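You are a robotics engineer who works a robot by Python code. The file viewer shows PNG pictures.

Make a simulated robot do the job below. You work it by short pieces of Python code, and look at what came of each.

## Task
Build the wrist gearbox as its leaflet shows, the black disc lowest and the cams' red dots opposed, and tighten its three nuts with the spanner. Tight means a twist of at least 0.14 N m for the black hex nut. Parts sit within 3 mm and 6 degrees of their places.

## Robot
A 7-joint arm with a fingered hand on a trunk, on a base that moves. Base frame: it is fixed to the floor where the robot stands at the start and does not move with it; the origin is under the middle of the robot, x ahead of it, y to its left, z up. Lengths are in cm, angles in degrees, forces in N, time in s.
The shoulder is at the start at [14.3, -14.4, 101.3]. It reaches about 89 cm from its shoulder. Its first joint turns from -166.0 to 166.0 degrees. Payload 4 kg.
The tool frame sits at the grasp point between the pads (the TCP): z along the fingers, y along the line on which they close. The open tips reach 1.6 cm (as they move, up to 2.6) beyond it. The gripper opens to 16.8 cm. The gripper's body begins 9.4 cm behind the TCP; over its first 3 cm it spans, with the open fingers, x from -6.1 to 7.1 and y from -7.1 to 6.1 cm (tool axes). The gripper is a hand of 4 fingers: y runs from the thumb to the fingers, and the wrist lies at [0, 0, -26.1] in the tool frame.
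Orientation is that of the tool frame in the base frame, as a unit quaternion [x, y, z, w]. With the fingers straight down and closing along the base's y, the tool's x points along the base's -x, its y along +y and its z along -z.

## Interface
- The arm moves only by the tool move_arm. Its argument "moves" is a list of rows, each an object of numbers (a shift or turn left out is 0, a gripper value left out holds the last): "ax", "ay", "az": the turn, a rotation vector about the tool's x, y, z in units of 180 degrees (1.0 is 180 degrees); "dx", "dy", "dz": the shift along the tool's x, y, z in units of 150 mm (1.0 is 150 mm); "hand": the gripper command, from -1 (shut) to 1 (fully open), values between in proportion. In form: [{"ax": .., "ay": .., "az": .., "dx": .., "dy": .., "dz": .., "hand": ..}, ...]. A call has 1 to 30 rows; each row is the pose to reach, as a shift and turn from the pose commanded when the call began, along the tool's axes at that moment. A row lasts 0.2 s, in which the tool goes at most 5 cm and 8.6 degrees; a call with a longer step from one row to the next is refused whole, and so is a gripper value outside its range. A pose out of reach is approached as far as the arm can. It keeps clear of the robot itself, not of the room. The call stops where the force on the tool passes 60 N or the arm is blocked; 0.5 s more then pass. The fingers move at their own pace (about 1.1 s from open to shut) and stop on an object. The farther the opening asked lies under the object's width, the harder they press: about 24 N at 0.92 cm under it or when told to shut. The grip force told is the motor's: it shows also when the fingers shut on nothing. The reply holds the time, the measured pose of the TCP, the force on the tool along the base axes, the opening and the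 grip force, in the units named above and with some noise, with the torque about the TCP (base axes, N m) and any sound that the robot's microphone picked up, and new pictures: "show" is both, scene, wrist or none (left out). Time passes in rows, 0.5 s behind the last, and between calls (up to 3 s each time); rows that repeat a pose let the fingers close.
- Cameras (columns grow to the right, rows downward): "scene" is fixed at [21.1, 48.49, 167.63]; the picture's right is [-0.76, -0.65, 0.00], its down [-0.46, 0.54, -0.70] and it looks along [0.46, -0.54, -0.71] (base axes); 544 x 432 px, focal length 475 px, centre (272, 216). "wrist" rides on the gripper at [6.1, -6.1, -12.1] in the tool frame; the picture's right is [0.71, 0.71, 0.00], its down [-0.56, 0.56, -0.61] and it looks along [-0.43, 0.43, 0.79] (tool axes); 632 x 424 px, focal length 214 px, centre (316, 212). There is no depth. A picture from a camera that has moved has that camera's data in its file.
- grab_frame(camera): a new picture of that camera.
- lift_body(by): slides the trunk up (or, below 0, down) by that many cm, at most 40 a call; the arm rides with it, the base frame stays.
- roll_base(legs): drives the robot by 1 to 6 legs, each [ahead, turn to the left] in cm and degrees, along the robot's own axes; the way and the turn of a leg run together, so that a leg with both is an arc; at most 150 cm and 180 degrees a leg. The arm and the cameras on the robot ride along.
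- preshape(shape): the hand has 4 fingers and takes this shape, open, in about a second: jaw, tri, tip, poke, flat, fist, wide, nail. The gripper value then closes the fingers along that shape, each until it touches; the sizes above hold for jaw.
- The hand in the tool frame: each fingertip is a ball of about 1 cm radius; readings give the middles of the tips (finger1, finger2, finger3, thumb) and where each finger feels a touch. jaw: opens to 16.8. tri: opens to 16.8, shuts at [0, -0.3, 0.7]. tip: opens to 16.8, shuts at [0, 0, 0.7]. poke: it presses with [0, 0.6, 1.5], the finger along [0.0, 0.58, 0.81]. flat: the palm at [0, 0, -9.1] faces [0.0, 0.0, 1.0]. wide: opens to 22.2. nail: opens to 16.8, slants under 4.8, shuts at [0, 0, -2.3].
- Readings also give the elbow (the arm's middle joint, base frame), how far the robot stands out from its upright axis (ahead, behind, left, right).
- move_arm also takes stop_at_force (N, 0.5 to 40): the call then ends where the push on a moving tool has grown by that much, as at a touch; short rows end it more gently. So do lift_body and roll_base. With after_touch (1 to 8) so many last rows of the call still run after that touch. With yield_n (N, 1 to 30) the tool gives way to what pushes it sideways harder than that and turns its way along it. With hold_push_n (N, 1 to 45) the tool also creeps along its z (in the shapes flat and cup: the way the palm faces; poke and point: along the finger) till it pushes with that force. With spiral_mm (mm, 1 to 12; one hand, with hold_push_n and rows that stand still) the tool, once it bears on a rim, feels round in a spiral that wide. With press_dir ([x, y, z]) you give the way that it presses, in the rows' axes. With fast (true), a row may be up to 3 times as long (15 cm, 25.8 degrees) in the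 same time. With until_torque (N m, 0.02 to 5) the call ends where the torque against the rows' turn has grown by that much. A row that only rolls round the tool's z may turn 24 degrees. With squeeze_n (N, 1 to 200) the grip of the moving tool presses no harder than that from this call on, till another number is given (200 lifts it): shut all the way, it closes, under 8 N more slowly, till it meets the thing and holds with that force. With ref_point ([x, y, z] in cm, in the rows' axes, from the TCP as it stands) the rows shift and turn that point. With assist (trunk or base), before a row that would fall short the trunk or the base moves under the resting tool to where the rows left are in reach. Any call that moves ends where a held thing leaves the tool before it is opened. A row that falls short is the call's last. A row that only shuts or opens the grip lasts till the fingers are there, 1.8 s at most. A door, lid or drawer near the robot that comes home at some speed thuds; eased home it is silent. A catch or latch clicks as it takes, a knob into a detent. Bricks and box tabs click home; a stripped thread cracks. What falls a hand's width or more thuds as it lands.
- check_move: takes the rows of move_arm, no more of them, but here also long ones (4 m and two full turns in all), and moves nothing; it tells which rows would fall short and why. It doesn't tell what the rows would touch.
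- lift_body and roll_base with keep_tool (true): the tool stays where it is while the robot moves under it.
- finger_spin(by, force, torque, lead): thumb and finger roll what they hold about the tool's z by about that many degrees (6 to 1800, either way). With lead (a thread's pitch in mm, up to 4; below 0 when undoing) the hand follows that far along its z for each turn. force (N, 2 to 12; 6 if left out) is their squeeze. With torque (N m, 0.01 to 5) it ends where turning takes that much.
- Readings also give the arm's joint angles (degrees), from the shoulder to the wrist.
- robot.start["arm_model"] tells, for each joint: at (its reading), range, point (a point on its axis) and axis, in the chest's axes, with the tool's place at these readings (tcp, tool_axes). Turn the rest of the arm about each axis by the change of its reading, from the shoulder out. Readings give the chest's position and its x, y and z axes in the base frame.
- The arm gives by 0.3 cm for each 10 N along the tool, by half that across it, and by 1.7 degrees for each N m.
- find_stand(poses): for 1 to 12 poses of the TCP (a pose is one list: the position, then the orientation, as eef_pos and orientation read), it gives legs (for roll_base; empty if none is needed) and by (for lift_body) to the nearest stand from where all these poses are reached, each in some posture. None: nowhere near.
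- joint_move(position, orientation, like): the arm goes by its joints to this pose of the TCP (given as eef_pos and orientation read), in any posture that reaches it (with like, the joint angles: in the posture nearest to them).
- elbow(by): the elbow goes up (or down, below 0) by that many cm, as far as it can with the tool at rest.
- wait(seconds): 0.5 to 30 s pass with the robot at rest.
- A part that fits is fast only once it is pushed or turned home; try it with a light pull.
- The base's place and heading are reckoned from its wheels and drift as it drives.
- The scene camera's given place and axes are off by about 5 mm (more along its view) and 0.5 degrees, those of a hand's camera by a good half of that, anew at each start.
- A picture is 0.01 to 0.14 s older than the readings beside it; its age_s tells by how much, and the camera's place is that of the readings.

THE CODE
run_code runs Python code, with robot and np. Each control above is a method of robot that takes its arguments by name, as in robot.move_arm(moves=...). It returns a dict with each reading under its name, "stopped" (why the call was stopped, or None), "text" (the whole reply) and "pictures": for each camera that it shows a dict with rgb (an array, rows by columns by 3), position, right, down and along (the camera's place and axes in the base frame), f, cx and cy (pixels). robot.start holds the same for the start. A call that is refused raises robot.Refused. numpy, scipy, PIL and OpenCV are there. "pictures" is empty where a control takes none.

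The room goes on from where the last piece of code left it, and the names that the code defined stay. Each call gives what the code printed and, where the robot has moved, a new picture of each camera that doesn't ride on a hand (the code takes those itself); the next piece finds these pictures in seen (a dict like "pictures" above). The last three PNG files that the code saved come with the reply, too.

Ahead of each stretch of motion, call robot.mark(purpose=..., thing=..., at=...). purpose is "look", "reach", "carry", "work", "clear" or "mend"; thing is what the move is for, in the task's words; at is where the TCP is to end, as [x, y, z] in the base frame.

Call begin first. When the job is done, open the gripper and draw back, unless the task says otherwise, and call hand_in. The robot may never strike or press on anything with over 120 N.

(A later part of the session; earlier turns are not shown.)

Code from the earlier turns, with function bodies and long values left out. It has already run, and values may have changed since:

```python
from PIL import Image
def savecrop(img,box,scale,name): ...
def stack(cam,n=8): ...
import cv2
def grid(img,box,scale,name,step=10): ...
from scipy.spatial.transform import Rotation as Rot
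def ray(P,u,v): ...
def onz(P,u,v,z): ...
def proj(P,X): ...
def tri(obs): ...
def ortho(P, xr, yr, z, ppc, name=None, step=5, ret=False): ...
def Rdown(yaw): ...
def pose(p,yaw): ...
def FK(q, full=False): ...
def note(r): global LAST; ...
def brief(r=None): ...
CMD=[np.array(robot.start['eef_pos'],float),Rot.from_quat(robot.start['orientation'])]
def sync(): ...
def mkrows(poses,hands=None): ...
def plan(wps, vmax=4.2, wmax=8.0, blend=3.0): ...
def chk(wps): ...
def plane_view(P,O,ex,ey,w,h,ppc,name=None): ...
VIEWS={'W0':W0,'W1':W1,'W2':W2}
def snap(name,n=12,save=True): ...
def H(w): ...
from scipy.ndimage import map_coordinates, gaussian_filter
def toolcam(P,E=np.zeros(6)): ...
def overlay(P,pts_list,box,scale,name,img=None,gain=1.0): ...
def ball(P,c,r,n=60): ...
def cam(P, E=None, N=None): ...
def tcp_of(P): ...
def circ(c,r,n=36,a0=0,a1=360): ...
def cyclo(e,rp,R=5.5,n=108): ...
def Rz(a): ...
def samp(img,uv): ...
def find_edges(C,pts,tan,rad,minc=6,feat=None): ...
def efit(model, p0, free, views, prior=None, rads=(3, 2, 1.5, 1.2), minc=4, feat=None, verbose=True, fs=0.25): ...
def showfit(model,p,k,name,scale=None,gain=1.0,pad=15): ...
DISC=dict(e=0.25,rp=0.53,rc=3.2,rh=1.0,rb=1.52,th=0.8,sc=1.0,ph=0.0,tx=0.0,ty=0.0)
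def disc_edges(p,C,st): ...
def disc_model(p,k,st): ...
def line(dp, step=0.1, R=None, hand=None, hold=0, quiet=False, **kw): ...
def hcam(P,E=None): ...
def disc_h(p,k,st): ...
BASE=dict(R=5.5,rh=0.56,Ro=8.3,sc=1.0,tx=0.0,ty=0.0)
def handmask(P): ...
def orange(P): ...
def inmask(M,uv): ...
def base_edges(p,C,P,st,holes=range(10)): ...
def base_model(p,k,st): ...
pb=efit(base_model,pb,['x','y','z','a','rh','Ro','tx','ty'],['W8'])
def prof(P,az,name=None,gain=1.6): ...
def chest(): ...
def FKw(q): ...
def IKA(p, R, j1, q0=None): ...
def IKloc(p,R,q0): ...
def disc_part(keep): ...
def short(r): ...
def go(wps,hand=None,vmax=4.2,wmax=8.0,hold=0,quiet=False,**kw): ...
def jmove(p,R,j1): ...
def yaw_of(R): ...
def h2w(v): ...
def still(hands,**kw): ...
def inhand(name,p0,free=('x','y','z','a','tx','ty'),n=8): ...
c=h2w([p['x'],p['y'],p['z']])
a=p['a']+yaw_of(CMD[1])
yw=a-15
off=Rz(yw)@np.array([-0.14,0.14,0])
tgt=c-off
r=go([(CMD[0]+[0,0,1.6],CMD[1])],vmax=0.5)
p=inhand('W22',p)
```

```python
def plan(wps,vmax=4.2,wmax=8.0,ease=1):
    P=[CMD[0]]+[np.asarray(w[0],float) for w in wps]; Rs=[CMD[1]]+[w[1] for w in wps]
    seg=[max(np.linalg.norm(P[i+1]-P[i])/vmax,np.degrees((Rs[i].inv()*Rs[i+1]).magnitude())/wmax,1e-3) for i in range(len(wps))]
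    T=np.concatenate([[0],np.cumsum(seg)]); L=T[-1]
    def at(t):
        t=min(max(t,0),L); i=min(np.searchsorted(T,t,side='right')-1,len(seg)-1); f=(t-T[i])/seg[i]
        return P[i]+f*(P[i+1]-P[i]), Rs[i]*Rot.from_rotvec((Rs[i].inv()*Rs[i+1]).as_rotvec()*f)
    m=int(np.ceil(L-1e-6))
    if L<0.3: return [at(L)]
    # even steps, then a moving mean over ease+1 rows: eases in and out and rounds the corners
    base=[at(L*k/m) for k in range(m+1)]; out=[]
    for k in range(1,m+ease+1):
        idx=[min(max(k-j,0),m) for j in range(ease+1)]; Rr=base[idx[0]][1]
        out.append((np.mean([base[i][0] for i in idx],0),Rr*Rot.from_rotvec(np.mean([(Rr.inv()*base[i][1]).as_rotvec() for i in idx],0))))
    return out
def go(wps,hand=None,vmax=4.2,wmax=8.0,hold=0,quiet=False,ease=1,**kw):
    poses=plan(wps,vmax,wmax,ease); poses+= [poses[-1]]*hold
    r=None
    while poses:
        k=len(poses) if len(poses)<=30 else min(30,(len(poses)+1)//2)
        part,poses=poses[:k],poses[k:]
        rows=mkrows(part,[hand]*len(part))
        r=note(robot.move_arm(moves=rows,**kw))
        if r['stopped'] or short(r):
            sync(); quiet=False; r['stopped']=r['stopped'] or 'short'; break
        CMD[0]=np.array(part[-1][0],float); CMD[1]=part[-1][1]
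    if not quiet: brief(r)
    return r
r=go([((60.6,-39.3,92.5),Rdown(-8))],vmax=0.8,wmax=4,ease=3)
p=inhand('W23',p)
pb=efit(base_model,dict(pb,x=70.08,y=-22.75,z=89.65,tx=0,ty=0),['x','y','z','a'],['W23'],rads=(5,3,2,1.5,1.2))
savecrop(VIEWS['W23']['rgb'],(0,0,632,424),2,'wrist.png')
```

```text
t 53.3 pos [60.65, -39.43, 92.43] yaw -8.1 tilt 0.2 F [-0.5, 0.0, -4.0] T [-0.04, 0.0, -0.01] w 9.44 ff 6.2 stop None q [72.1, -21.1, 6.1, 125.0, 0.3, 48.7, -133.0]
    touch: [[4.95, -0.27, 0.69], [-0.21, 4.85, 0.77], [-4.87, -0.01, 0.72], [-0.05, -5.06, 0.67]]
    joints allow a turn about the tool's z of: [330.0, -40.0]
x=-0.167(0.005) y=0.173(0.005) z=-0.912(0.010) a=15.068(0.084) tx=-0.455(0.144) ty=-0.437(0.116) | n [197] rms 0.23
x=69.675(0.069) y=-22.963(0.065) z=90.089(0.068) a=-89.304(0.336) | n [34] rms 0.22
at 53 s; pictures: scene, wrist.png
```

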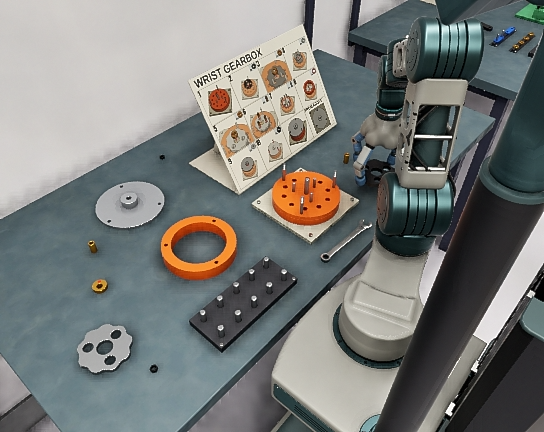

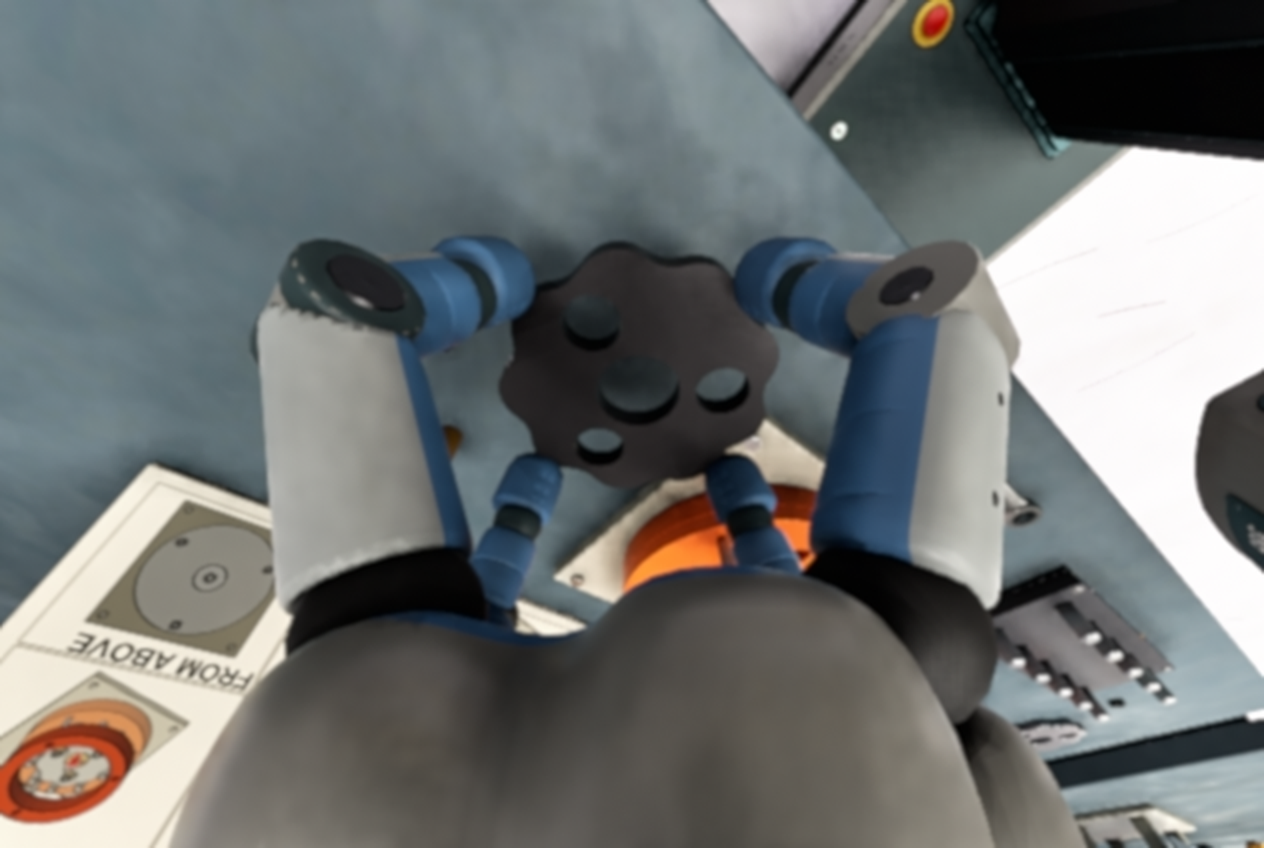

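```python
for k in ('W21','W22','W23','W17','W18','W6'):
    q0=dict(DISC,x=-0.17,y=0.17,z=-0.85,a=15) if k!='W6' else dict(DISC,x=0.09,y=-0.12,z=-0.86,a=74.6)
    print(k,end=' '); q=efit(disc_h,q0,['x','y','z','a','rp','rh','rb','th'],[k],minc=2,rads=(3,2,1.5,1.2))
def norm(P): 
    g=np.log(np.asarray(P['rgb']).mean(2)+15); return np.hypot(*np.gradient(gaussian_filter(g,0.7)))
a,b=norm(VIEWS['W22']),norm(VIEWS['W23'])
im=np.stack([a,b,b],-1)*2200
overlay(VIEWS['W22'],[],(210,100,430,270),6,'a.png',img=im);
```

```text
W21 x=-0.173(0.008) y=0.162(0.009) z=-0.800(0.017) a=15.153(0.066) rp=0.488(0.008) rh=0.991(0.003) rb=1.552(0.005) th=0.791(0.028) | n [199] rms 0.18
W22 x=-0.186(0.009) y=0.142(0.009) z=-0.797(0.019) a=15.256(0.070) rp=0.524(0.008) rh=0.978(0.004) rb=1.537(0.005) th=1.007(0.032) | n [197] rms 0.19
W23 x=-0.150(0.010) y=0.172(0.010) z=-0.918(0.021) a=15.310(0.074) rp=0.507(0.009) rh=1.005(0.004) rb=1.564(0.006) th=0.868(0.029) | n [198] rms 0.23
W17 x=-0.096(0.009) y=0.250(0.009) z=-0.850(0.019) a=14.579(0.067) rp=0.498(0.008) rh=0.983(0.004) rb=1.544(0.005) th=0.891(0.027) | n [200] rms 0.20
W18 x=-0.099(0.009) y=0.248(0.010) z=-0.846(0.019) a=14.603(0.067) rp=0.497(0.008) rh=0.983(0.004) rb=1.543(0.005) th=0.872(0.028) | n [202] rms 0.20
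W6 x=0.039(0.009) y=-0.167(0.008) z=-0.822(0.018) a=74.570(0.068) rp=0.537(0.008) rh=0.993(0.004) rb=1.542(0.005) th=0.993(0.029) | n [200] rms 0.19
at 53 s; pictures: a.png
```

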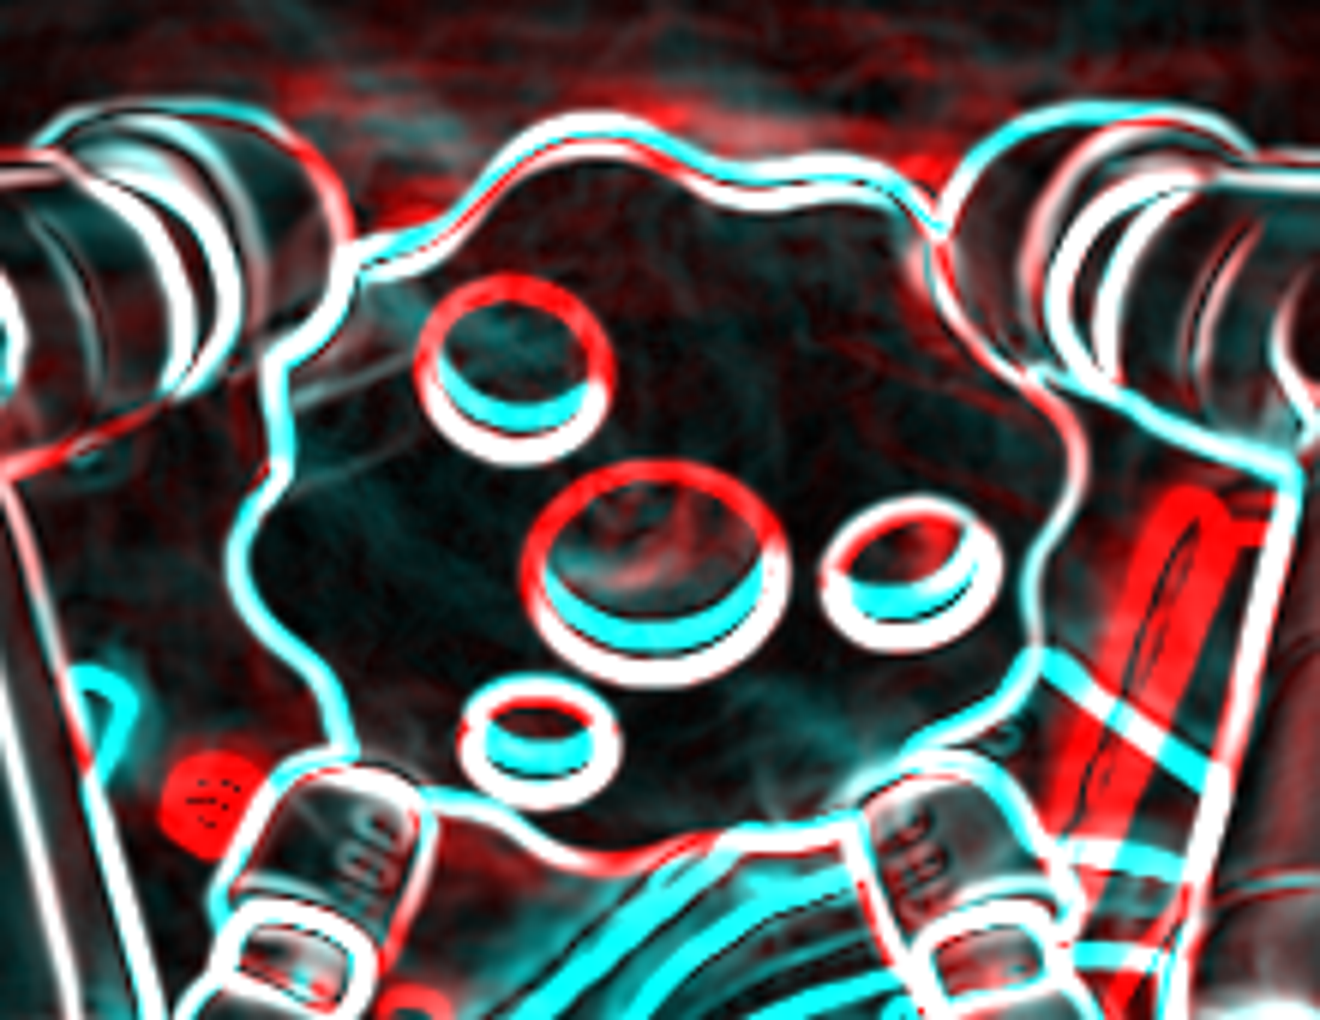

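```python
def slip(k0,k1,p):
    # shift of the holes' far edges (top face against the black wall), as a drop along z in the hand
    out=[]
    for c,r in [((0,0,0),p['rb'])]+[(Rz(120*i)@np.array([p['rc'],0,0]),p['rh']) for i in range(3)]:
        cc=Rz(p['a'])@np.array(c)*p['sc']+[p['x'],p['y'],p['z']]
        v=cc-hcam(VIEWS[k0])['position']; az=np.degrees(np.arctan2(v[1],v[0]))
        pts,tan,_=circ(cc,r*p['sc'],15,az-35,az+35)
        o0,n2,_=find_edges(hcam(VIEWS[k0]),pts,tan,1.5,2); o1,_,_=find_edges(hcam(VIEWS[k1]),pts,tan,2.0,2)
        C=hcam(VIEWS[k0]); s=((proj(C,pts+[0,0,0.1])-proj(C,pts))*n2).sum(1)/0.1
        out.append(np.nanmean(((o1-o0)*n2).sum(1)/s))
    return np.round(out,3).tolist()
p22=dict(DISC,x=-0.182,y=0.155,z=-0.824,a=15.17)
print('21->22',slip('W21','W22',p22)); print('22->23',slip('W22','W23',p22))
p17=dict(DISC,x=-0.107,y=0.238,z=-0.837,a=14.57); print('16->17',slip('W16','W17',p17),'17->18',slip('W17','W18',p17))
def shift(k0,k1,box):
    g=[np.log(np.asarray(VIEWS[k]['rgb']).mean(2)+10).astype(np.float32) for k in(k0,k1)]
    g=[x-cv2.GaussianBlur(x,(0,0),3) for x in g]
    m=np.zeros(g[0].shape,np.uint8); m[box[1]:box[3],box[0]:box[2]]=1
    sl=(slice(box[1],box[3]),slice(box[0],box[2])); W=np.float32([[1,0,box[0]],[0,1,box[1]]])
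    cc,W=cv2.findTransformECC(g[0][sl].copy(),g[1],W,cv2.MOTION_TRANSLATION,(3,100,1e-6),None,1)
    return round(float(W[0,2]-box[0]),2),round(float(W[1,2]-box[1]),2),round(cc,3)
for nm,b in {'thumb ring':(232,130,254,160),'f1 ring':(382,130,404,160),'f3 ring':(250,250,266,268),'f2 ring':(364,250,380,268),'thumb knuckle':(160,128,200,158),'palm':(330,280,400,300)}.items():
    print(nm,shift('W21','W22',b),shift('W22','W23',b))
```

```text
21->22 [-0.038, -0.045, -0.076, -0.025]
22->23 [-0.012, -0.031, -0.031, 0.01]
16->17 [-0.052, -0.05, -0.047, -0.044] 17->18 [0.001, 0.0, -0.0, 0.005]
thumb ring (0.07, 0.07, 0.992) (0.07, 0.3, 0.986)
f1 ring (-0.43, 0.16, 0.992) (-0.16, 0.18, 0.97)
f3 ring (0.09, -0.06, 0.977) (0.42, 0.36, 0.937)
f2 ring (-0.09, -0.21, 0.989) (0.25, -0.17, 0.912)
thumb knuckle (-0.17, -0.08, 0.989) (0.94, 0.59, 0.812)
palm (-0.19, -0.03, 0.988) (0.69, 0.38, 0.868)
at 53 s; pictures: none, as the robot has not moved
```

```python
BC=np.array([70.08,-22.75,89.62]); BA=-91.58
def loc(r,a,z=0): return BC+Rz(BA+a)@np.array([r,0,z])
def height(C,xy,u,v):
    o,d=ray(C,u,v); t=((np.array(xy)-o[:2])@d[:2])/(d[:2]@d[:2]); X=o+t*d; return X[2],np.linalg.norm(X[:2]-xy)
# refine each view's pose on the housing, so that all agree with it
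def base_N(p,k,st):
    C=cam(VIEWS[k],N=np.array([p['n%d'%i] for i in range(6)])); return (C,)+base_edges(p,C,VIEWS[k],st)
def regis(k,rads=(5,3,2,1.5,1.2),model=None,verbose=True):
    p0=dict(BASE,x=BC[0],y=BC[1],z=BC[2],a=BA,rh=0.565,Ro=8.26,**{'n%d'%i:0.0 for i in range(6)})
    pr={'n%d'%i:(0,0.15 if i<3 else 0.2) for i in range(6)}
    p=efit(model or base_N,p0,list(pr),[k],prior=pr,rads=rads,verbose=verbose)
    VIEWS[k]['N']=np.array([p['n%d'%i] for i in range(6)]); return cam(VIEWS[k],N=VIEWS[k]['N'])
C8=regis('W8'); C10=regis('W10'); C9=regis('W9')
grid(VIEWS['W10']['rgb'],(400,80,610,200),6,'a.png'); grid(VIEWS['W8']['rgb'],(205,60,415,220),6,'b.png')
```

```text
n0=-0.036(0.039) n1=-0.098(0.043) n2=0.021(0.015) n3=0.165(0.102) n4=-0.075(0.095) n5=-0.013(0.041) | n [230] rms 0.22
n0=0.178(0.034) n1=0.067(0.020) n2=-0.167(0.030) n3=-0.119(0.069) n4=0.260(0.081) n5=0.017(0.058) | n [156] rms 0.24
n0=0.127(0.039) n1=0.097(0.022) n2=-0.076(0.028) n3=-0.126(0.069) n4=0.185(0.080) n5=0.117(0.067) | n [146] rms 0.24
at 53 s; pictures: a.png, b.png
```

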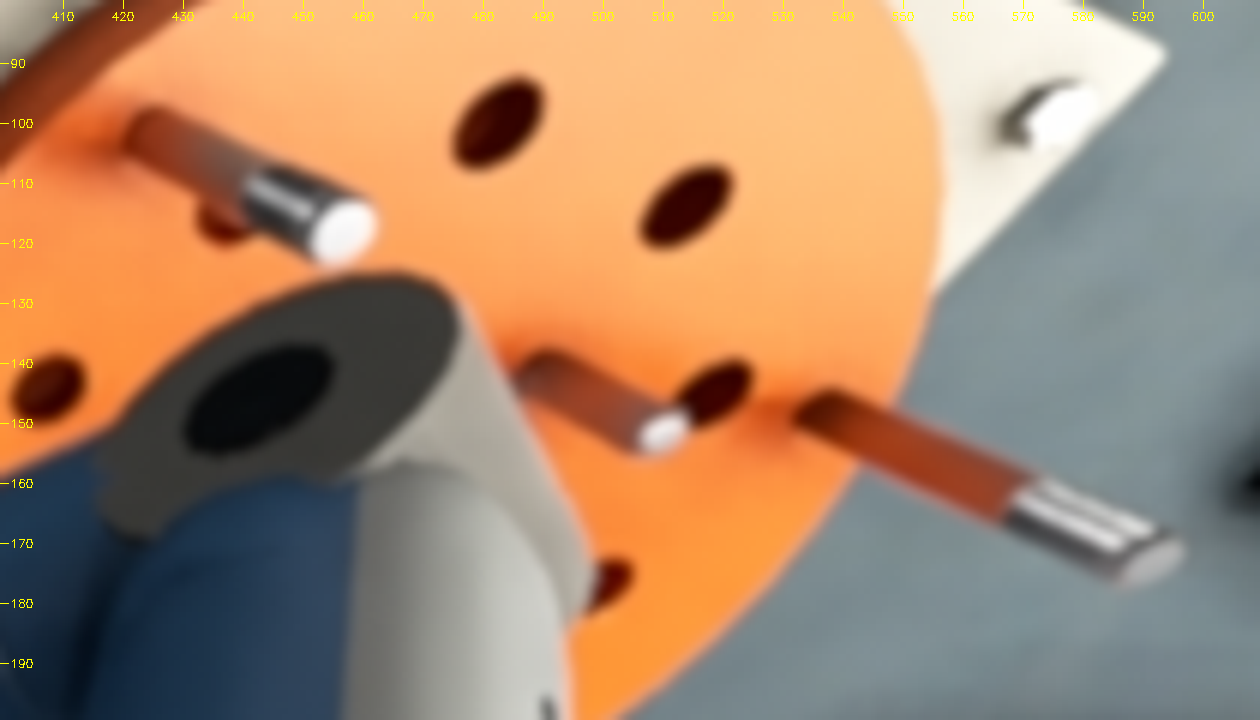

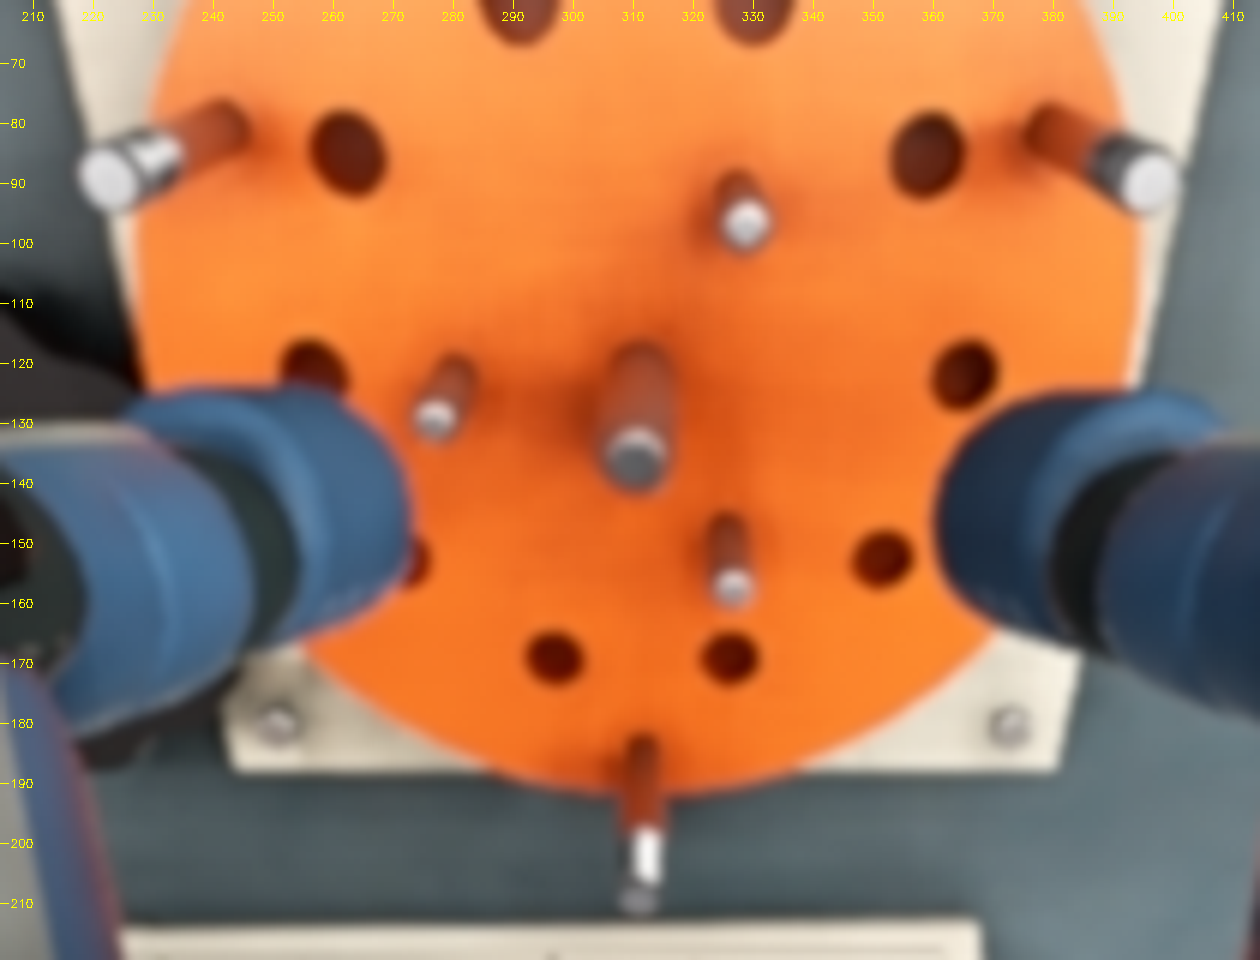

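```python
def tolocal(X):
    v=Rz(-BA)@(np.asarray(X)-BC); return 'r=%.2f ang=%.1f z=%.2f'%(np.hypot(v[0],v[1]),np.degrees(np.arctan2(v[1],v[0])),v[2])
for nm,a,b in (('stud330',(222.8,89.2),(456.8,118.2)),('stud210',(396.2,90),(591.3,172.8)),('carrier240',(328.9,96.8),(510.5,151.3))):
    X,e=tri([(C8,*a),(C10,*b)]); print(nm,tolocal(X),np.round(e,3))
print('shaft',height(C8,BC[:2],310.4,137.2),'far stud',height(C8,loc(7.17,90)[:2],311.2,209.5),'carrier0',height(C8,loc(3.1,0)[:2],277.0,129.6))
print('thread start',height(C10,loc(7.17,210)[:2],573,163),height(C10,loc(7.17,330)[:2],444.5,111.8))
```

```text
stud330 r=7.18 ang=-30.2 z=5.23 [0.03 0.03]
stud210 r=7.25 ang=-150.0 z=5.07 [0.02 0.02]
carrier240 r=3.17 ang=-119.4 z=2.63 [0.03 0.03]
shaft (np.float64(94.15779788150098), np.float64(0.010321097152272533)) far stud (np.float64(94.83298381896627), np.float64(0.02079620031206777)) carrier0 (np.float64(92.11520746218957), np.float64(0.005936016722159014))
thread start (np.float64(93.17784770677491), np.float64(0.14516423599936557)) (np.float64(93.19618696264743), np.float64(0.011613598756199882))
at 53 s; pictures: none, as the robot has not moved
```

```python
r=go([((61.0,-38.5,96.6),Rdown(-3)),((62.2,-36.5,97.2),Rdown(0)),((70.28,-22.9,97.1),Rdown(13.3))],vmax=1.3,wmax=3,ease=3)
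p=inhand('W24',p22); print(slip('W23','W24',p22))
savecrop(VIEWS['W24']['rgb'],(0,0,632,424),2,'wrist.png')
def base_h(p,k,st):
    C=hcam(VIEWS[k]); return (C,)+base_edges(p,C,VIEWS[k],st)
def w2h(X): return Rz(-yaw_of(CMD[1]))@(np.asarray(X,float)-CMD[0])
BASE.update(rh=0.565,Ro=8.26)
def fitbase(k,model=None,rads=(6,4,3,2,1.5,1.2),free=('x','y','z','a')):
    b=w2h(BC); q=efit(model or base_h,dict(BASE,x=b[0],y=b[1],z=b[2],a=BA-yaw_of(CMD[1])),list(free),[k],rads=rads)
    print('  expected',b,round(BA-yaw_of(CMD[1]),2),' base by cmd',h2w([q['x'],q['y'],q['z']]),round(q['a']+yaw_of(CMD[1]),2)); return q
q=fitbase('W24'); showfit(base_h,q,'W24','a.png')
```

```text
t 54.7 pos [60.79, -38.86, 94.78] yaw -4.9 tilt 0.2 F [0.6, -0.1, -0.1] T [0.0, -0.01, 0.06] w 6.66 ff 0.0 stop stopped in row 5: the held thing left the tool; the commanded pose is now the measured one q [72.0, -21.8, 2.7, 123.6, 0.3, 53.5, -135.3]
    joints allow a turn about the tool's z of: [330.0, -40.0]
    stopped in row 5: the held thing left the tool; the commanded pose is now the measured one
x=-0.050(0.011) y=0.531(0.010) z=-1.226(0.025) a=13.602(0.167) tx=-2.555(0.333) ty=1.288(0.271) | n [73] rms 0.36
[0.047, 0.053, -0.013, 0.055]
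x=7.622(0.029) y=16.549(0.031) z=-4.837(0.034) a=-85.955(0.223) | n [77] rms 0.31
  expected [ 7.87 16.85 -5.16] -86.65  base by cmd [ 69.81 -23.03  89.94] -90.88
at 56 s; pictures: scene, wrist.png, a.png
```

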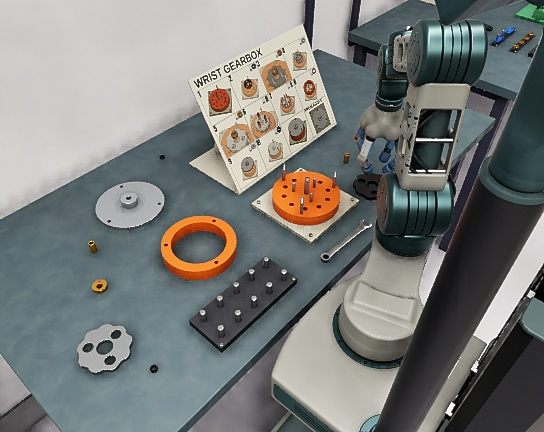

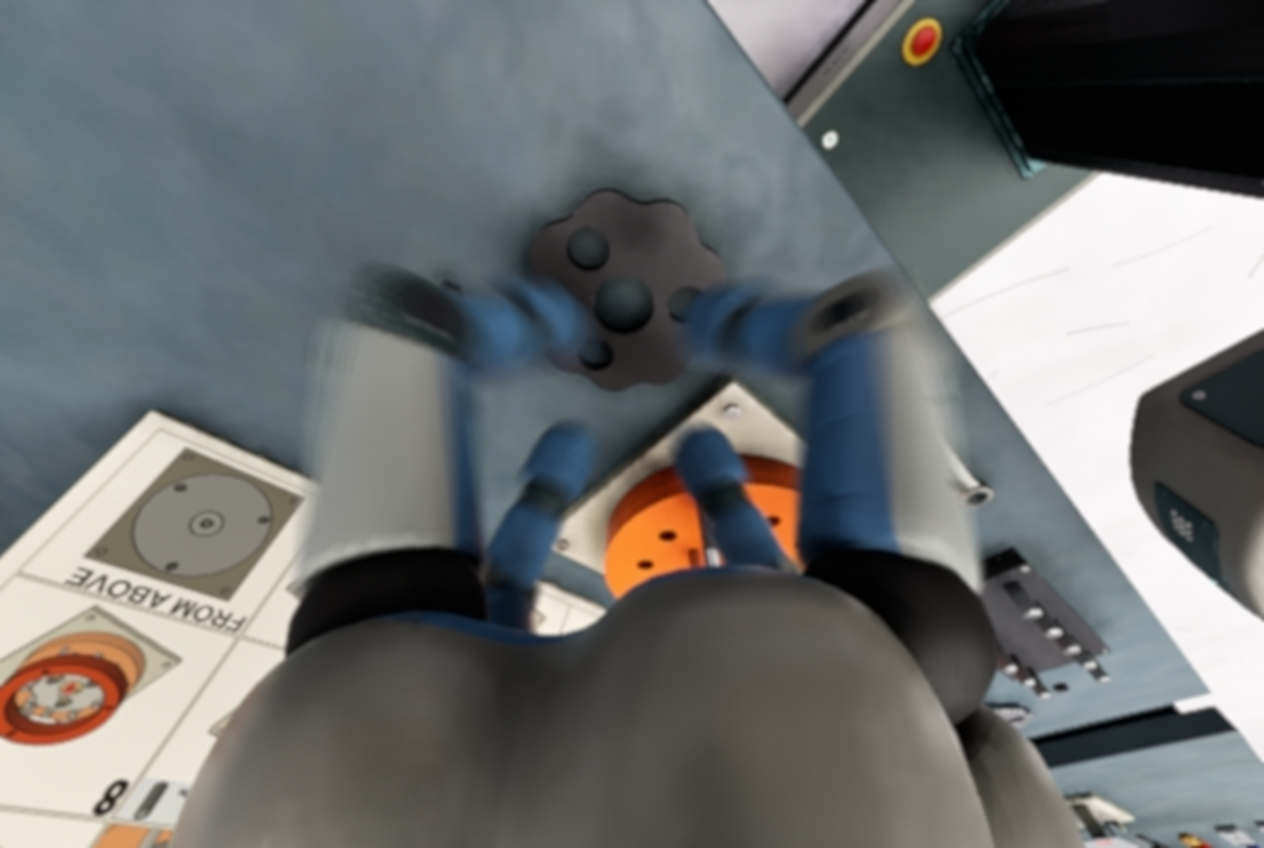

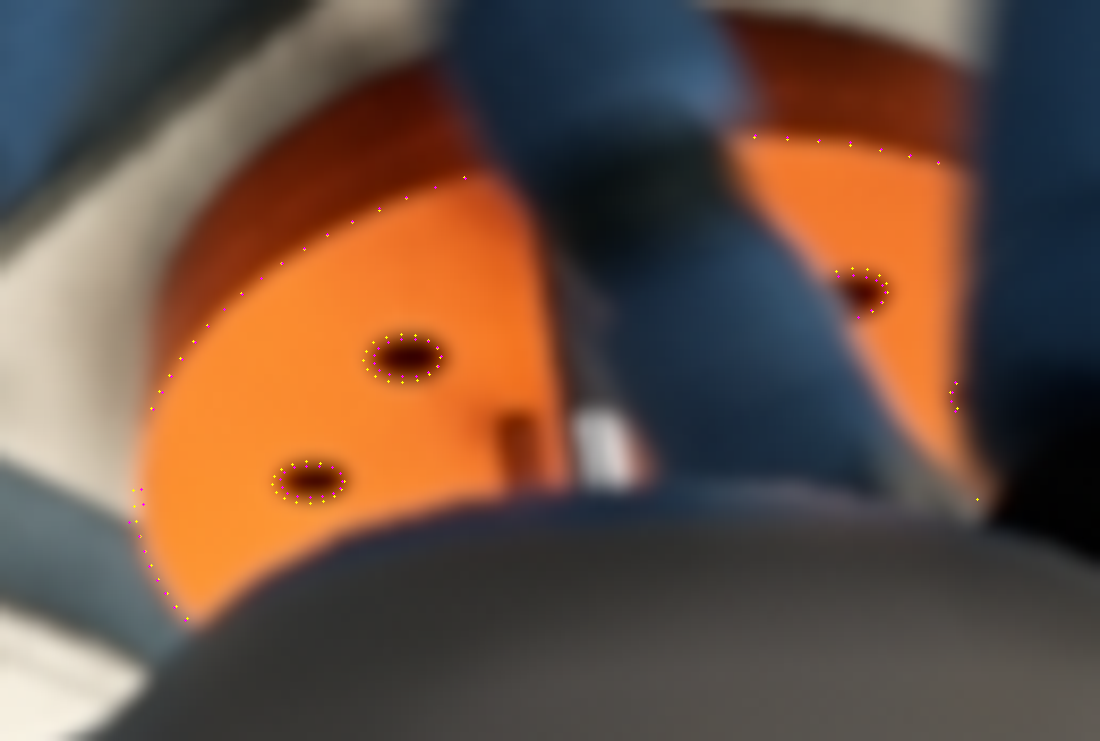

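```python
W25=snap('W25')
pdh=efit(disc_h,dict(DISC,x=-0.3,y=-0.9,z=-7.9,a=10),['x','y','z','a'],['W25'],minc=2,rads=(8,6,4,3,2,1.5))
showfit(disc_h,pdh,'W25','a.png',gain=2,scale=6)
print(h2w([pdh['x'],pdh['y'],pdh['z']]),pdh['a']+yaw_of(CMD[1]))
ims=[ortho(cam(VIEWS[k]),(51,62),(-31,-8),86.4,50,step=1) for k in('W12','W20','W2')]
Image.fromarray(np.vstack(ims)).save('b.png')
```

```text
W25 cam in tool [  6.17  -6.03 -12.2 ] by cmd [  6.17  -6.03 -12.2 ] tips [[4.08, -0.05, 0.62], [0.1, 4.13, 0.58], [-4.06, 0.01, 0.64], [-0.01, -4.35, 0.66]]
x=0.044(0.006) y=-0.547(0.005) z=-7.959(0.018) a=15.590(0.100) | n [179] rms 0.27
[ 60.79 -39.41  86.82] 10.660282852518737
at 57 s; pictures: wrist.png, a.png, b.png
```

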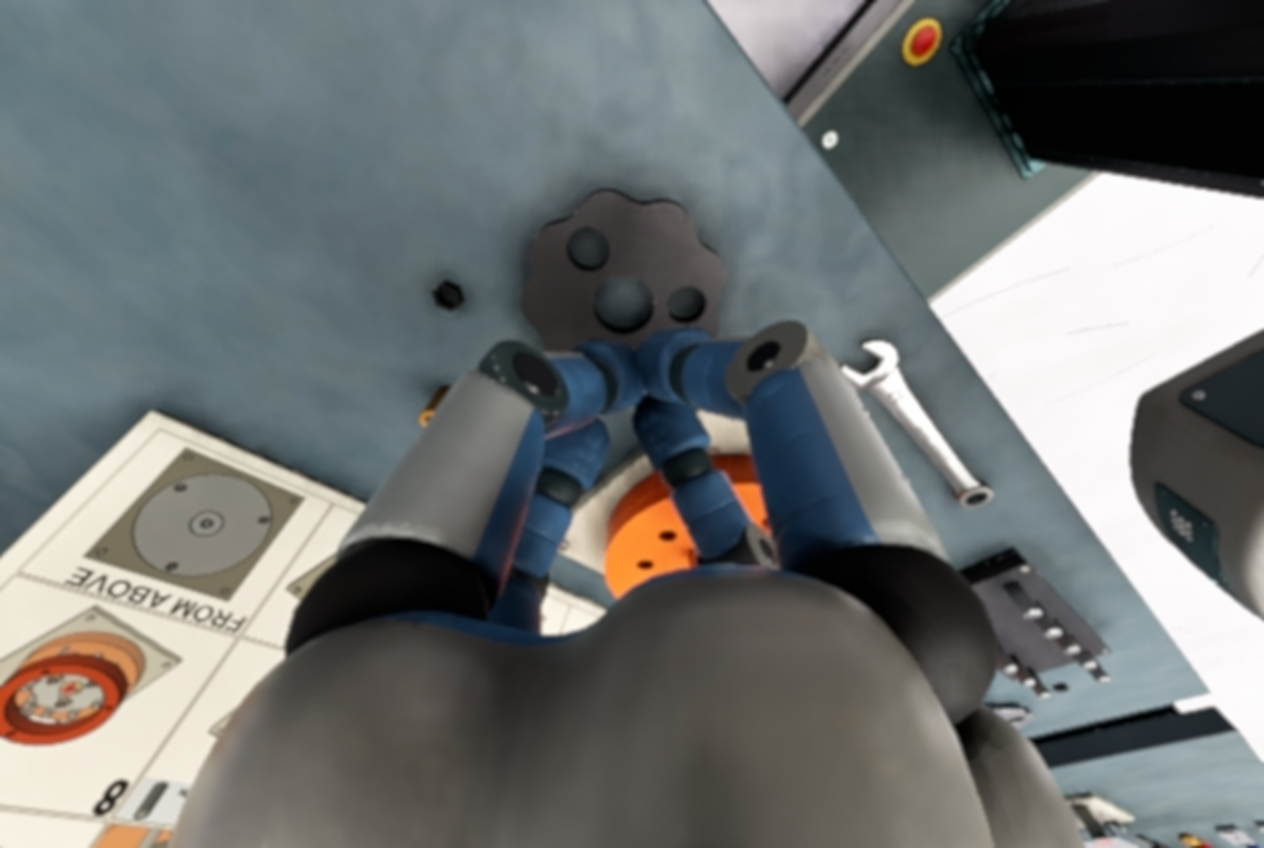

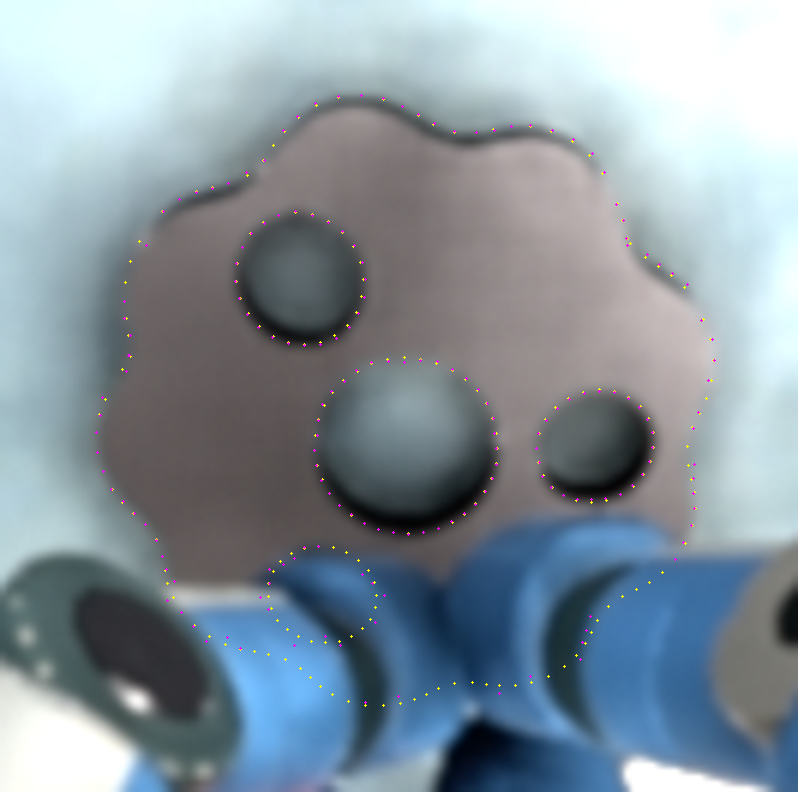

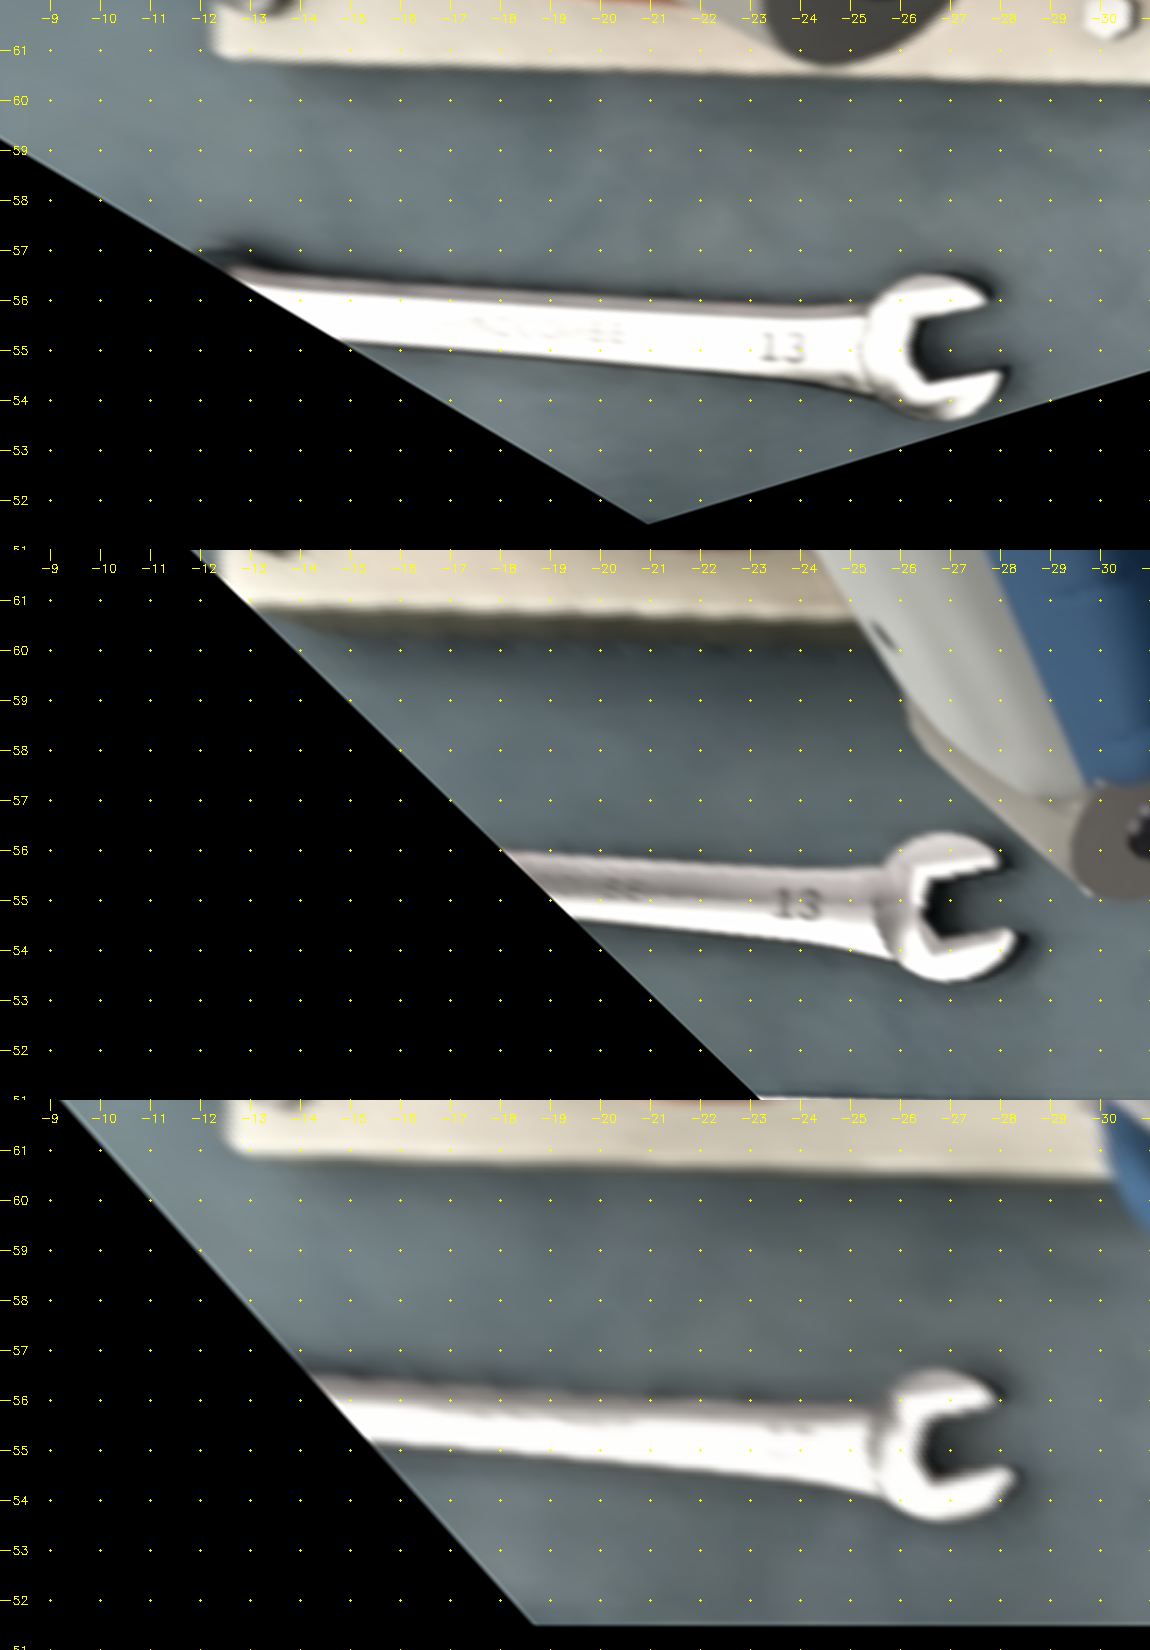

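```python
robot.mark(purpose='mend',thing='black disc',at=[60.8,-39.4,87.6])
r=jmove((60.9,-39.2,93.0),Rdown(-64.3),108)
r=go([((60.9,-39.2,91.0),Rdown(-64.3))],hand=H(11.0),hold=2,squeeze_n=6)
W26=snap('W26')
pdh=efit(disc_h,dict(DISC,x=0.14,y=-0.14,z=-4.15,a=75),['x','y','z','a'],['W26'],minc=2,rads=(6,4,3,2,1.5))
print(h2w([pdh['x'],pdh['y'],pdh['z']]),pdh['a']+yaw_of(CMD[1]))
chk([((60.9,-39.2,87.6),Rdown(-64.3)),((55.3,-35,88.9),Rdown(-55)),((55.0,-24.6,88.9),Rdown(-45)),((55.0,-24.6,87.6),Rdown(-45)),((55.0,-24.6,97),Rdown(-45)),((70,-22.7,97),Rdown(-46.5)),((70,-22.7,91),Rdown(-46.5))]);
```

```text
t 59.2 pos [60.86, -39.03, 93.06] yaw -64.2 tilt 0.1 F [0.8, 0.5, -0.9] T [0.0, -0.01, 0.0] w 0.01 ff 0.0 stop None q [109.2, -70.9, 20.1, 104.3, -0.1, 55.5, -64.0]
t 60.3 pos [60.8, -39.34, 90.87] yaw -64.2 tilt 0.0 F [-0.4, -1.3, 0.2] T [0.0, 0.03, 0.01] w 10.93 ff 0.0 stop None q [109.2, -70.6, 22.3, 105.7, -0.1, 51.9, -64.3]
    mean force: [-0.06, 0.25, -0.24]
    joints allow a turn about the tool's z of: [240.0, -100.0]
W26 cam in tool [  6.27  -6.06 -12.12] by cmd [  6.17  -6.23 -11.99] tips [[6.32, -0.01, 0.73], [-0.02, 6.43, 0.75], [-6.37, -0.05, 0.75], [0.0, -6.37, 0.75]]
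x=0.166(0.004) y=-0.055(0.004) z=-4.091(0.010) a=74.713(0.072) | n [215] rms 0.19
[ 60.92 -39.37  86.91] 10.412628870125147
every row is in reach
fingertips at the last pose, as now bent (base frame): [[65.7, -18.1, 90.3], [74.6, -18.3, 90.3], [74.4, -27.3, 90.3], [65.4, -27.1, 90.3]]
at 60 s; pictures: scene, wrist.png
```

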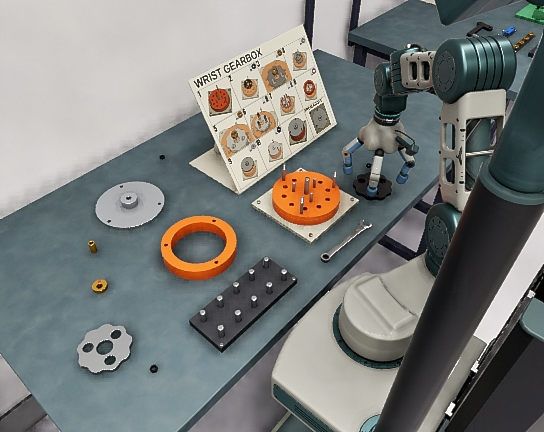

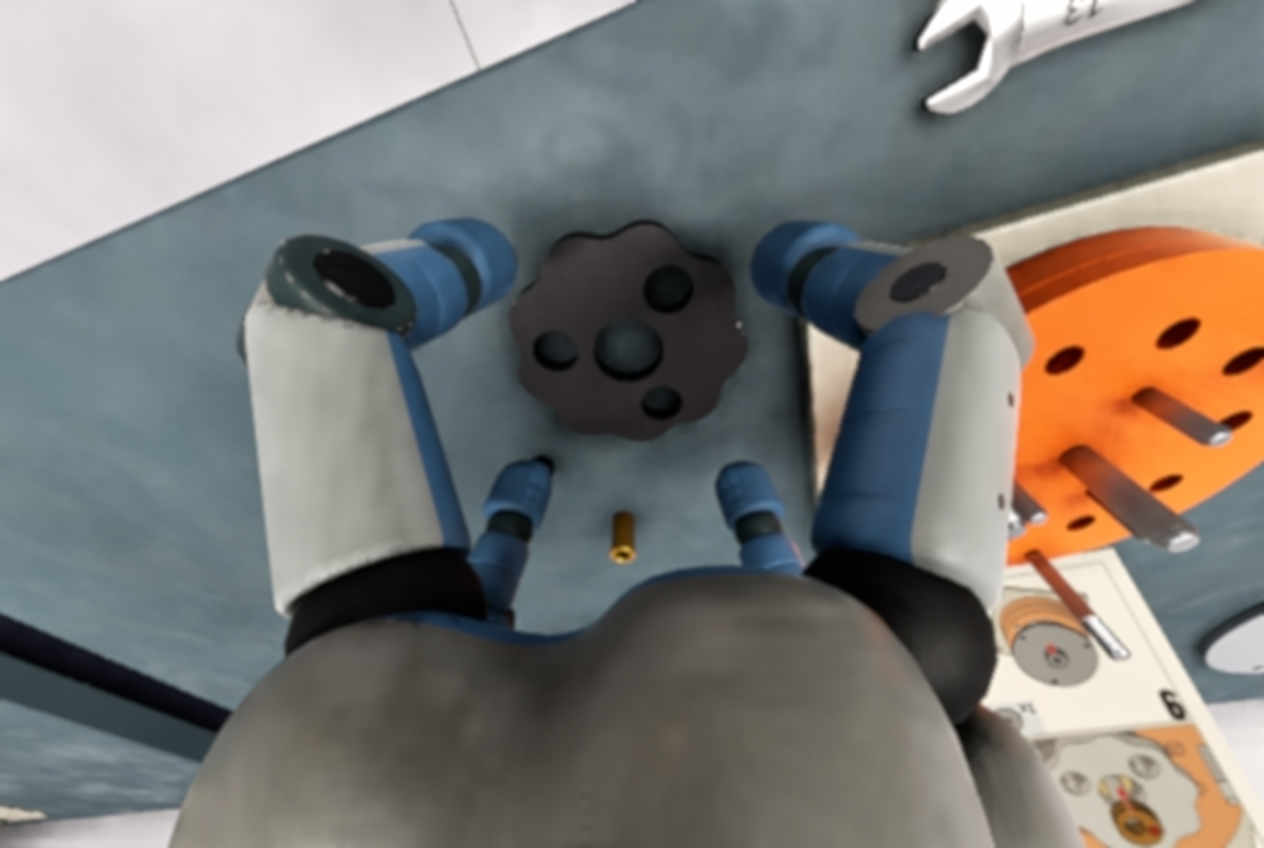

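```python
c=h2w([pdh['x'],pdh['y'],pdh['z']]); yw=pdh['a']+yaw_of(CMD[1])-75
tgt=c-Rz(yw)@np.array([0.16,-0.16,0])
go([((tgt[0],tgt[1],87.8),Rdown(yw))],quiet=True)
r=still([None]*2+[-1]*6,hold_push_n=6,squeeze_n=6); print(r['fingertips'])
p=inhand('W27',dict(DISC,x=0.16,y=-0.16,z=-0.8,a=75)); sync(); z0=CMD[0][2]
off=Rz(-45.5)@np.array([p['x'],p['y'],0]); T=np.array([55.05,-24.6,0])-off; print(T,z0)
r=go([(CMD[0]+[-0.3,0.1,1.4],CMD[1]),((55.4,-35,z0+1.4),Rdown(-56)),((T[0],T[1]-0.3,z0+1.3),Rdown(-45.5)),((T[0],T[1],z0+0.6),Rdown(-45.5))],vmax=3,wmax=6,ease=1)
p=inhand('W28',p)
savecrop(VIEWS['W28']['rgb'],(0,0,632,424),2,'wrist.png')
```

```text
t 63.0 pos [61.02, -39.15, 87.67] yaw -64.7 tilt 0.1 F [-0.3, -0.6, 6.6] T [-0.01, 0.07, 0.04] w 9.66 ff 6.4 stop None q [108.6, -70.2, 26.2, 107.4, -0.1, 46.4, -63.5]
    mean force: [-0.47, -0.34, 5.26]
    touch: [[5.11, 0.06, 0.91], [0.01, 5.23, 1.07], [-5.11, 0.17, 0.67], [0.03, -5.81, 1.2]]
    joints allow a turn about the tool's z of: [240.0, -110.0]
[[5.69, 0.03, 0.69], [0.01, 5.51, 0.73], [-5.7, -0.03, 0.73], [0.08, -5.93, 0.68]]
x=0.146(0.005) y=-0.245(0.004) z=-0.813(0.010) a=75.182(0.075) tx=-0.289(0.107) ty=-0.340(0.133) | n [198] rms 0.18
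[ 55.12 -24.32   0.  ] 87.67
t 64.9 pos [55.18, -28.73, 89.13] yaw -49.3 tilt 0.6 F [-0.1, 1.3, -0.2] T [-0.01, -0.02, -0.01] w 6.75 ff 0.1 stop stopped in row 8: the held thing left the tool; the commanded pose is now the measured one q [113.5, -85.4, 7.5, 131.5, 0.3, 40.5, -68.8]
    joints allow a turn about the tool's z of: [240.0, -100.0]
    stopped in row 8: the held thing left the tool; the commanded pose is now the measured one
x=0.041(0.008) y=-0.381(0.008) z=-0.551(0.020) a=78.092(0.171) tx=-1.274(0.244) ty=0.916(0.308) | n [72] rms 0.36
at 66 s; pictures: scene, wrist.png
```

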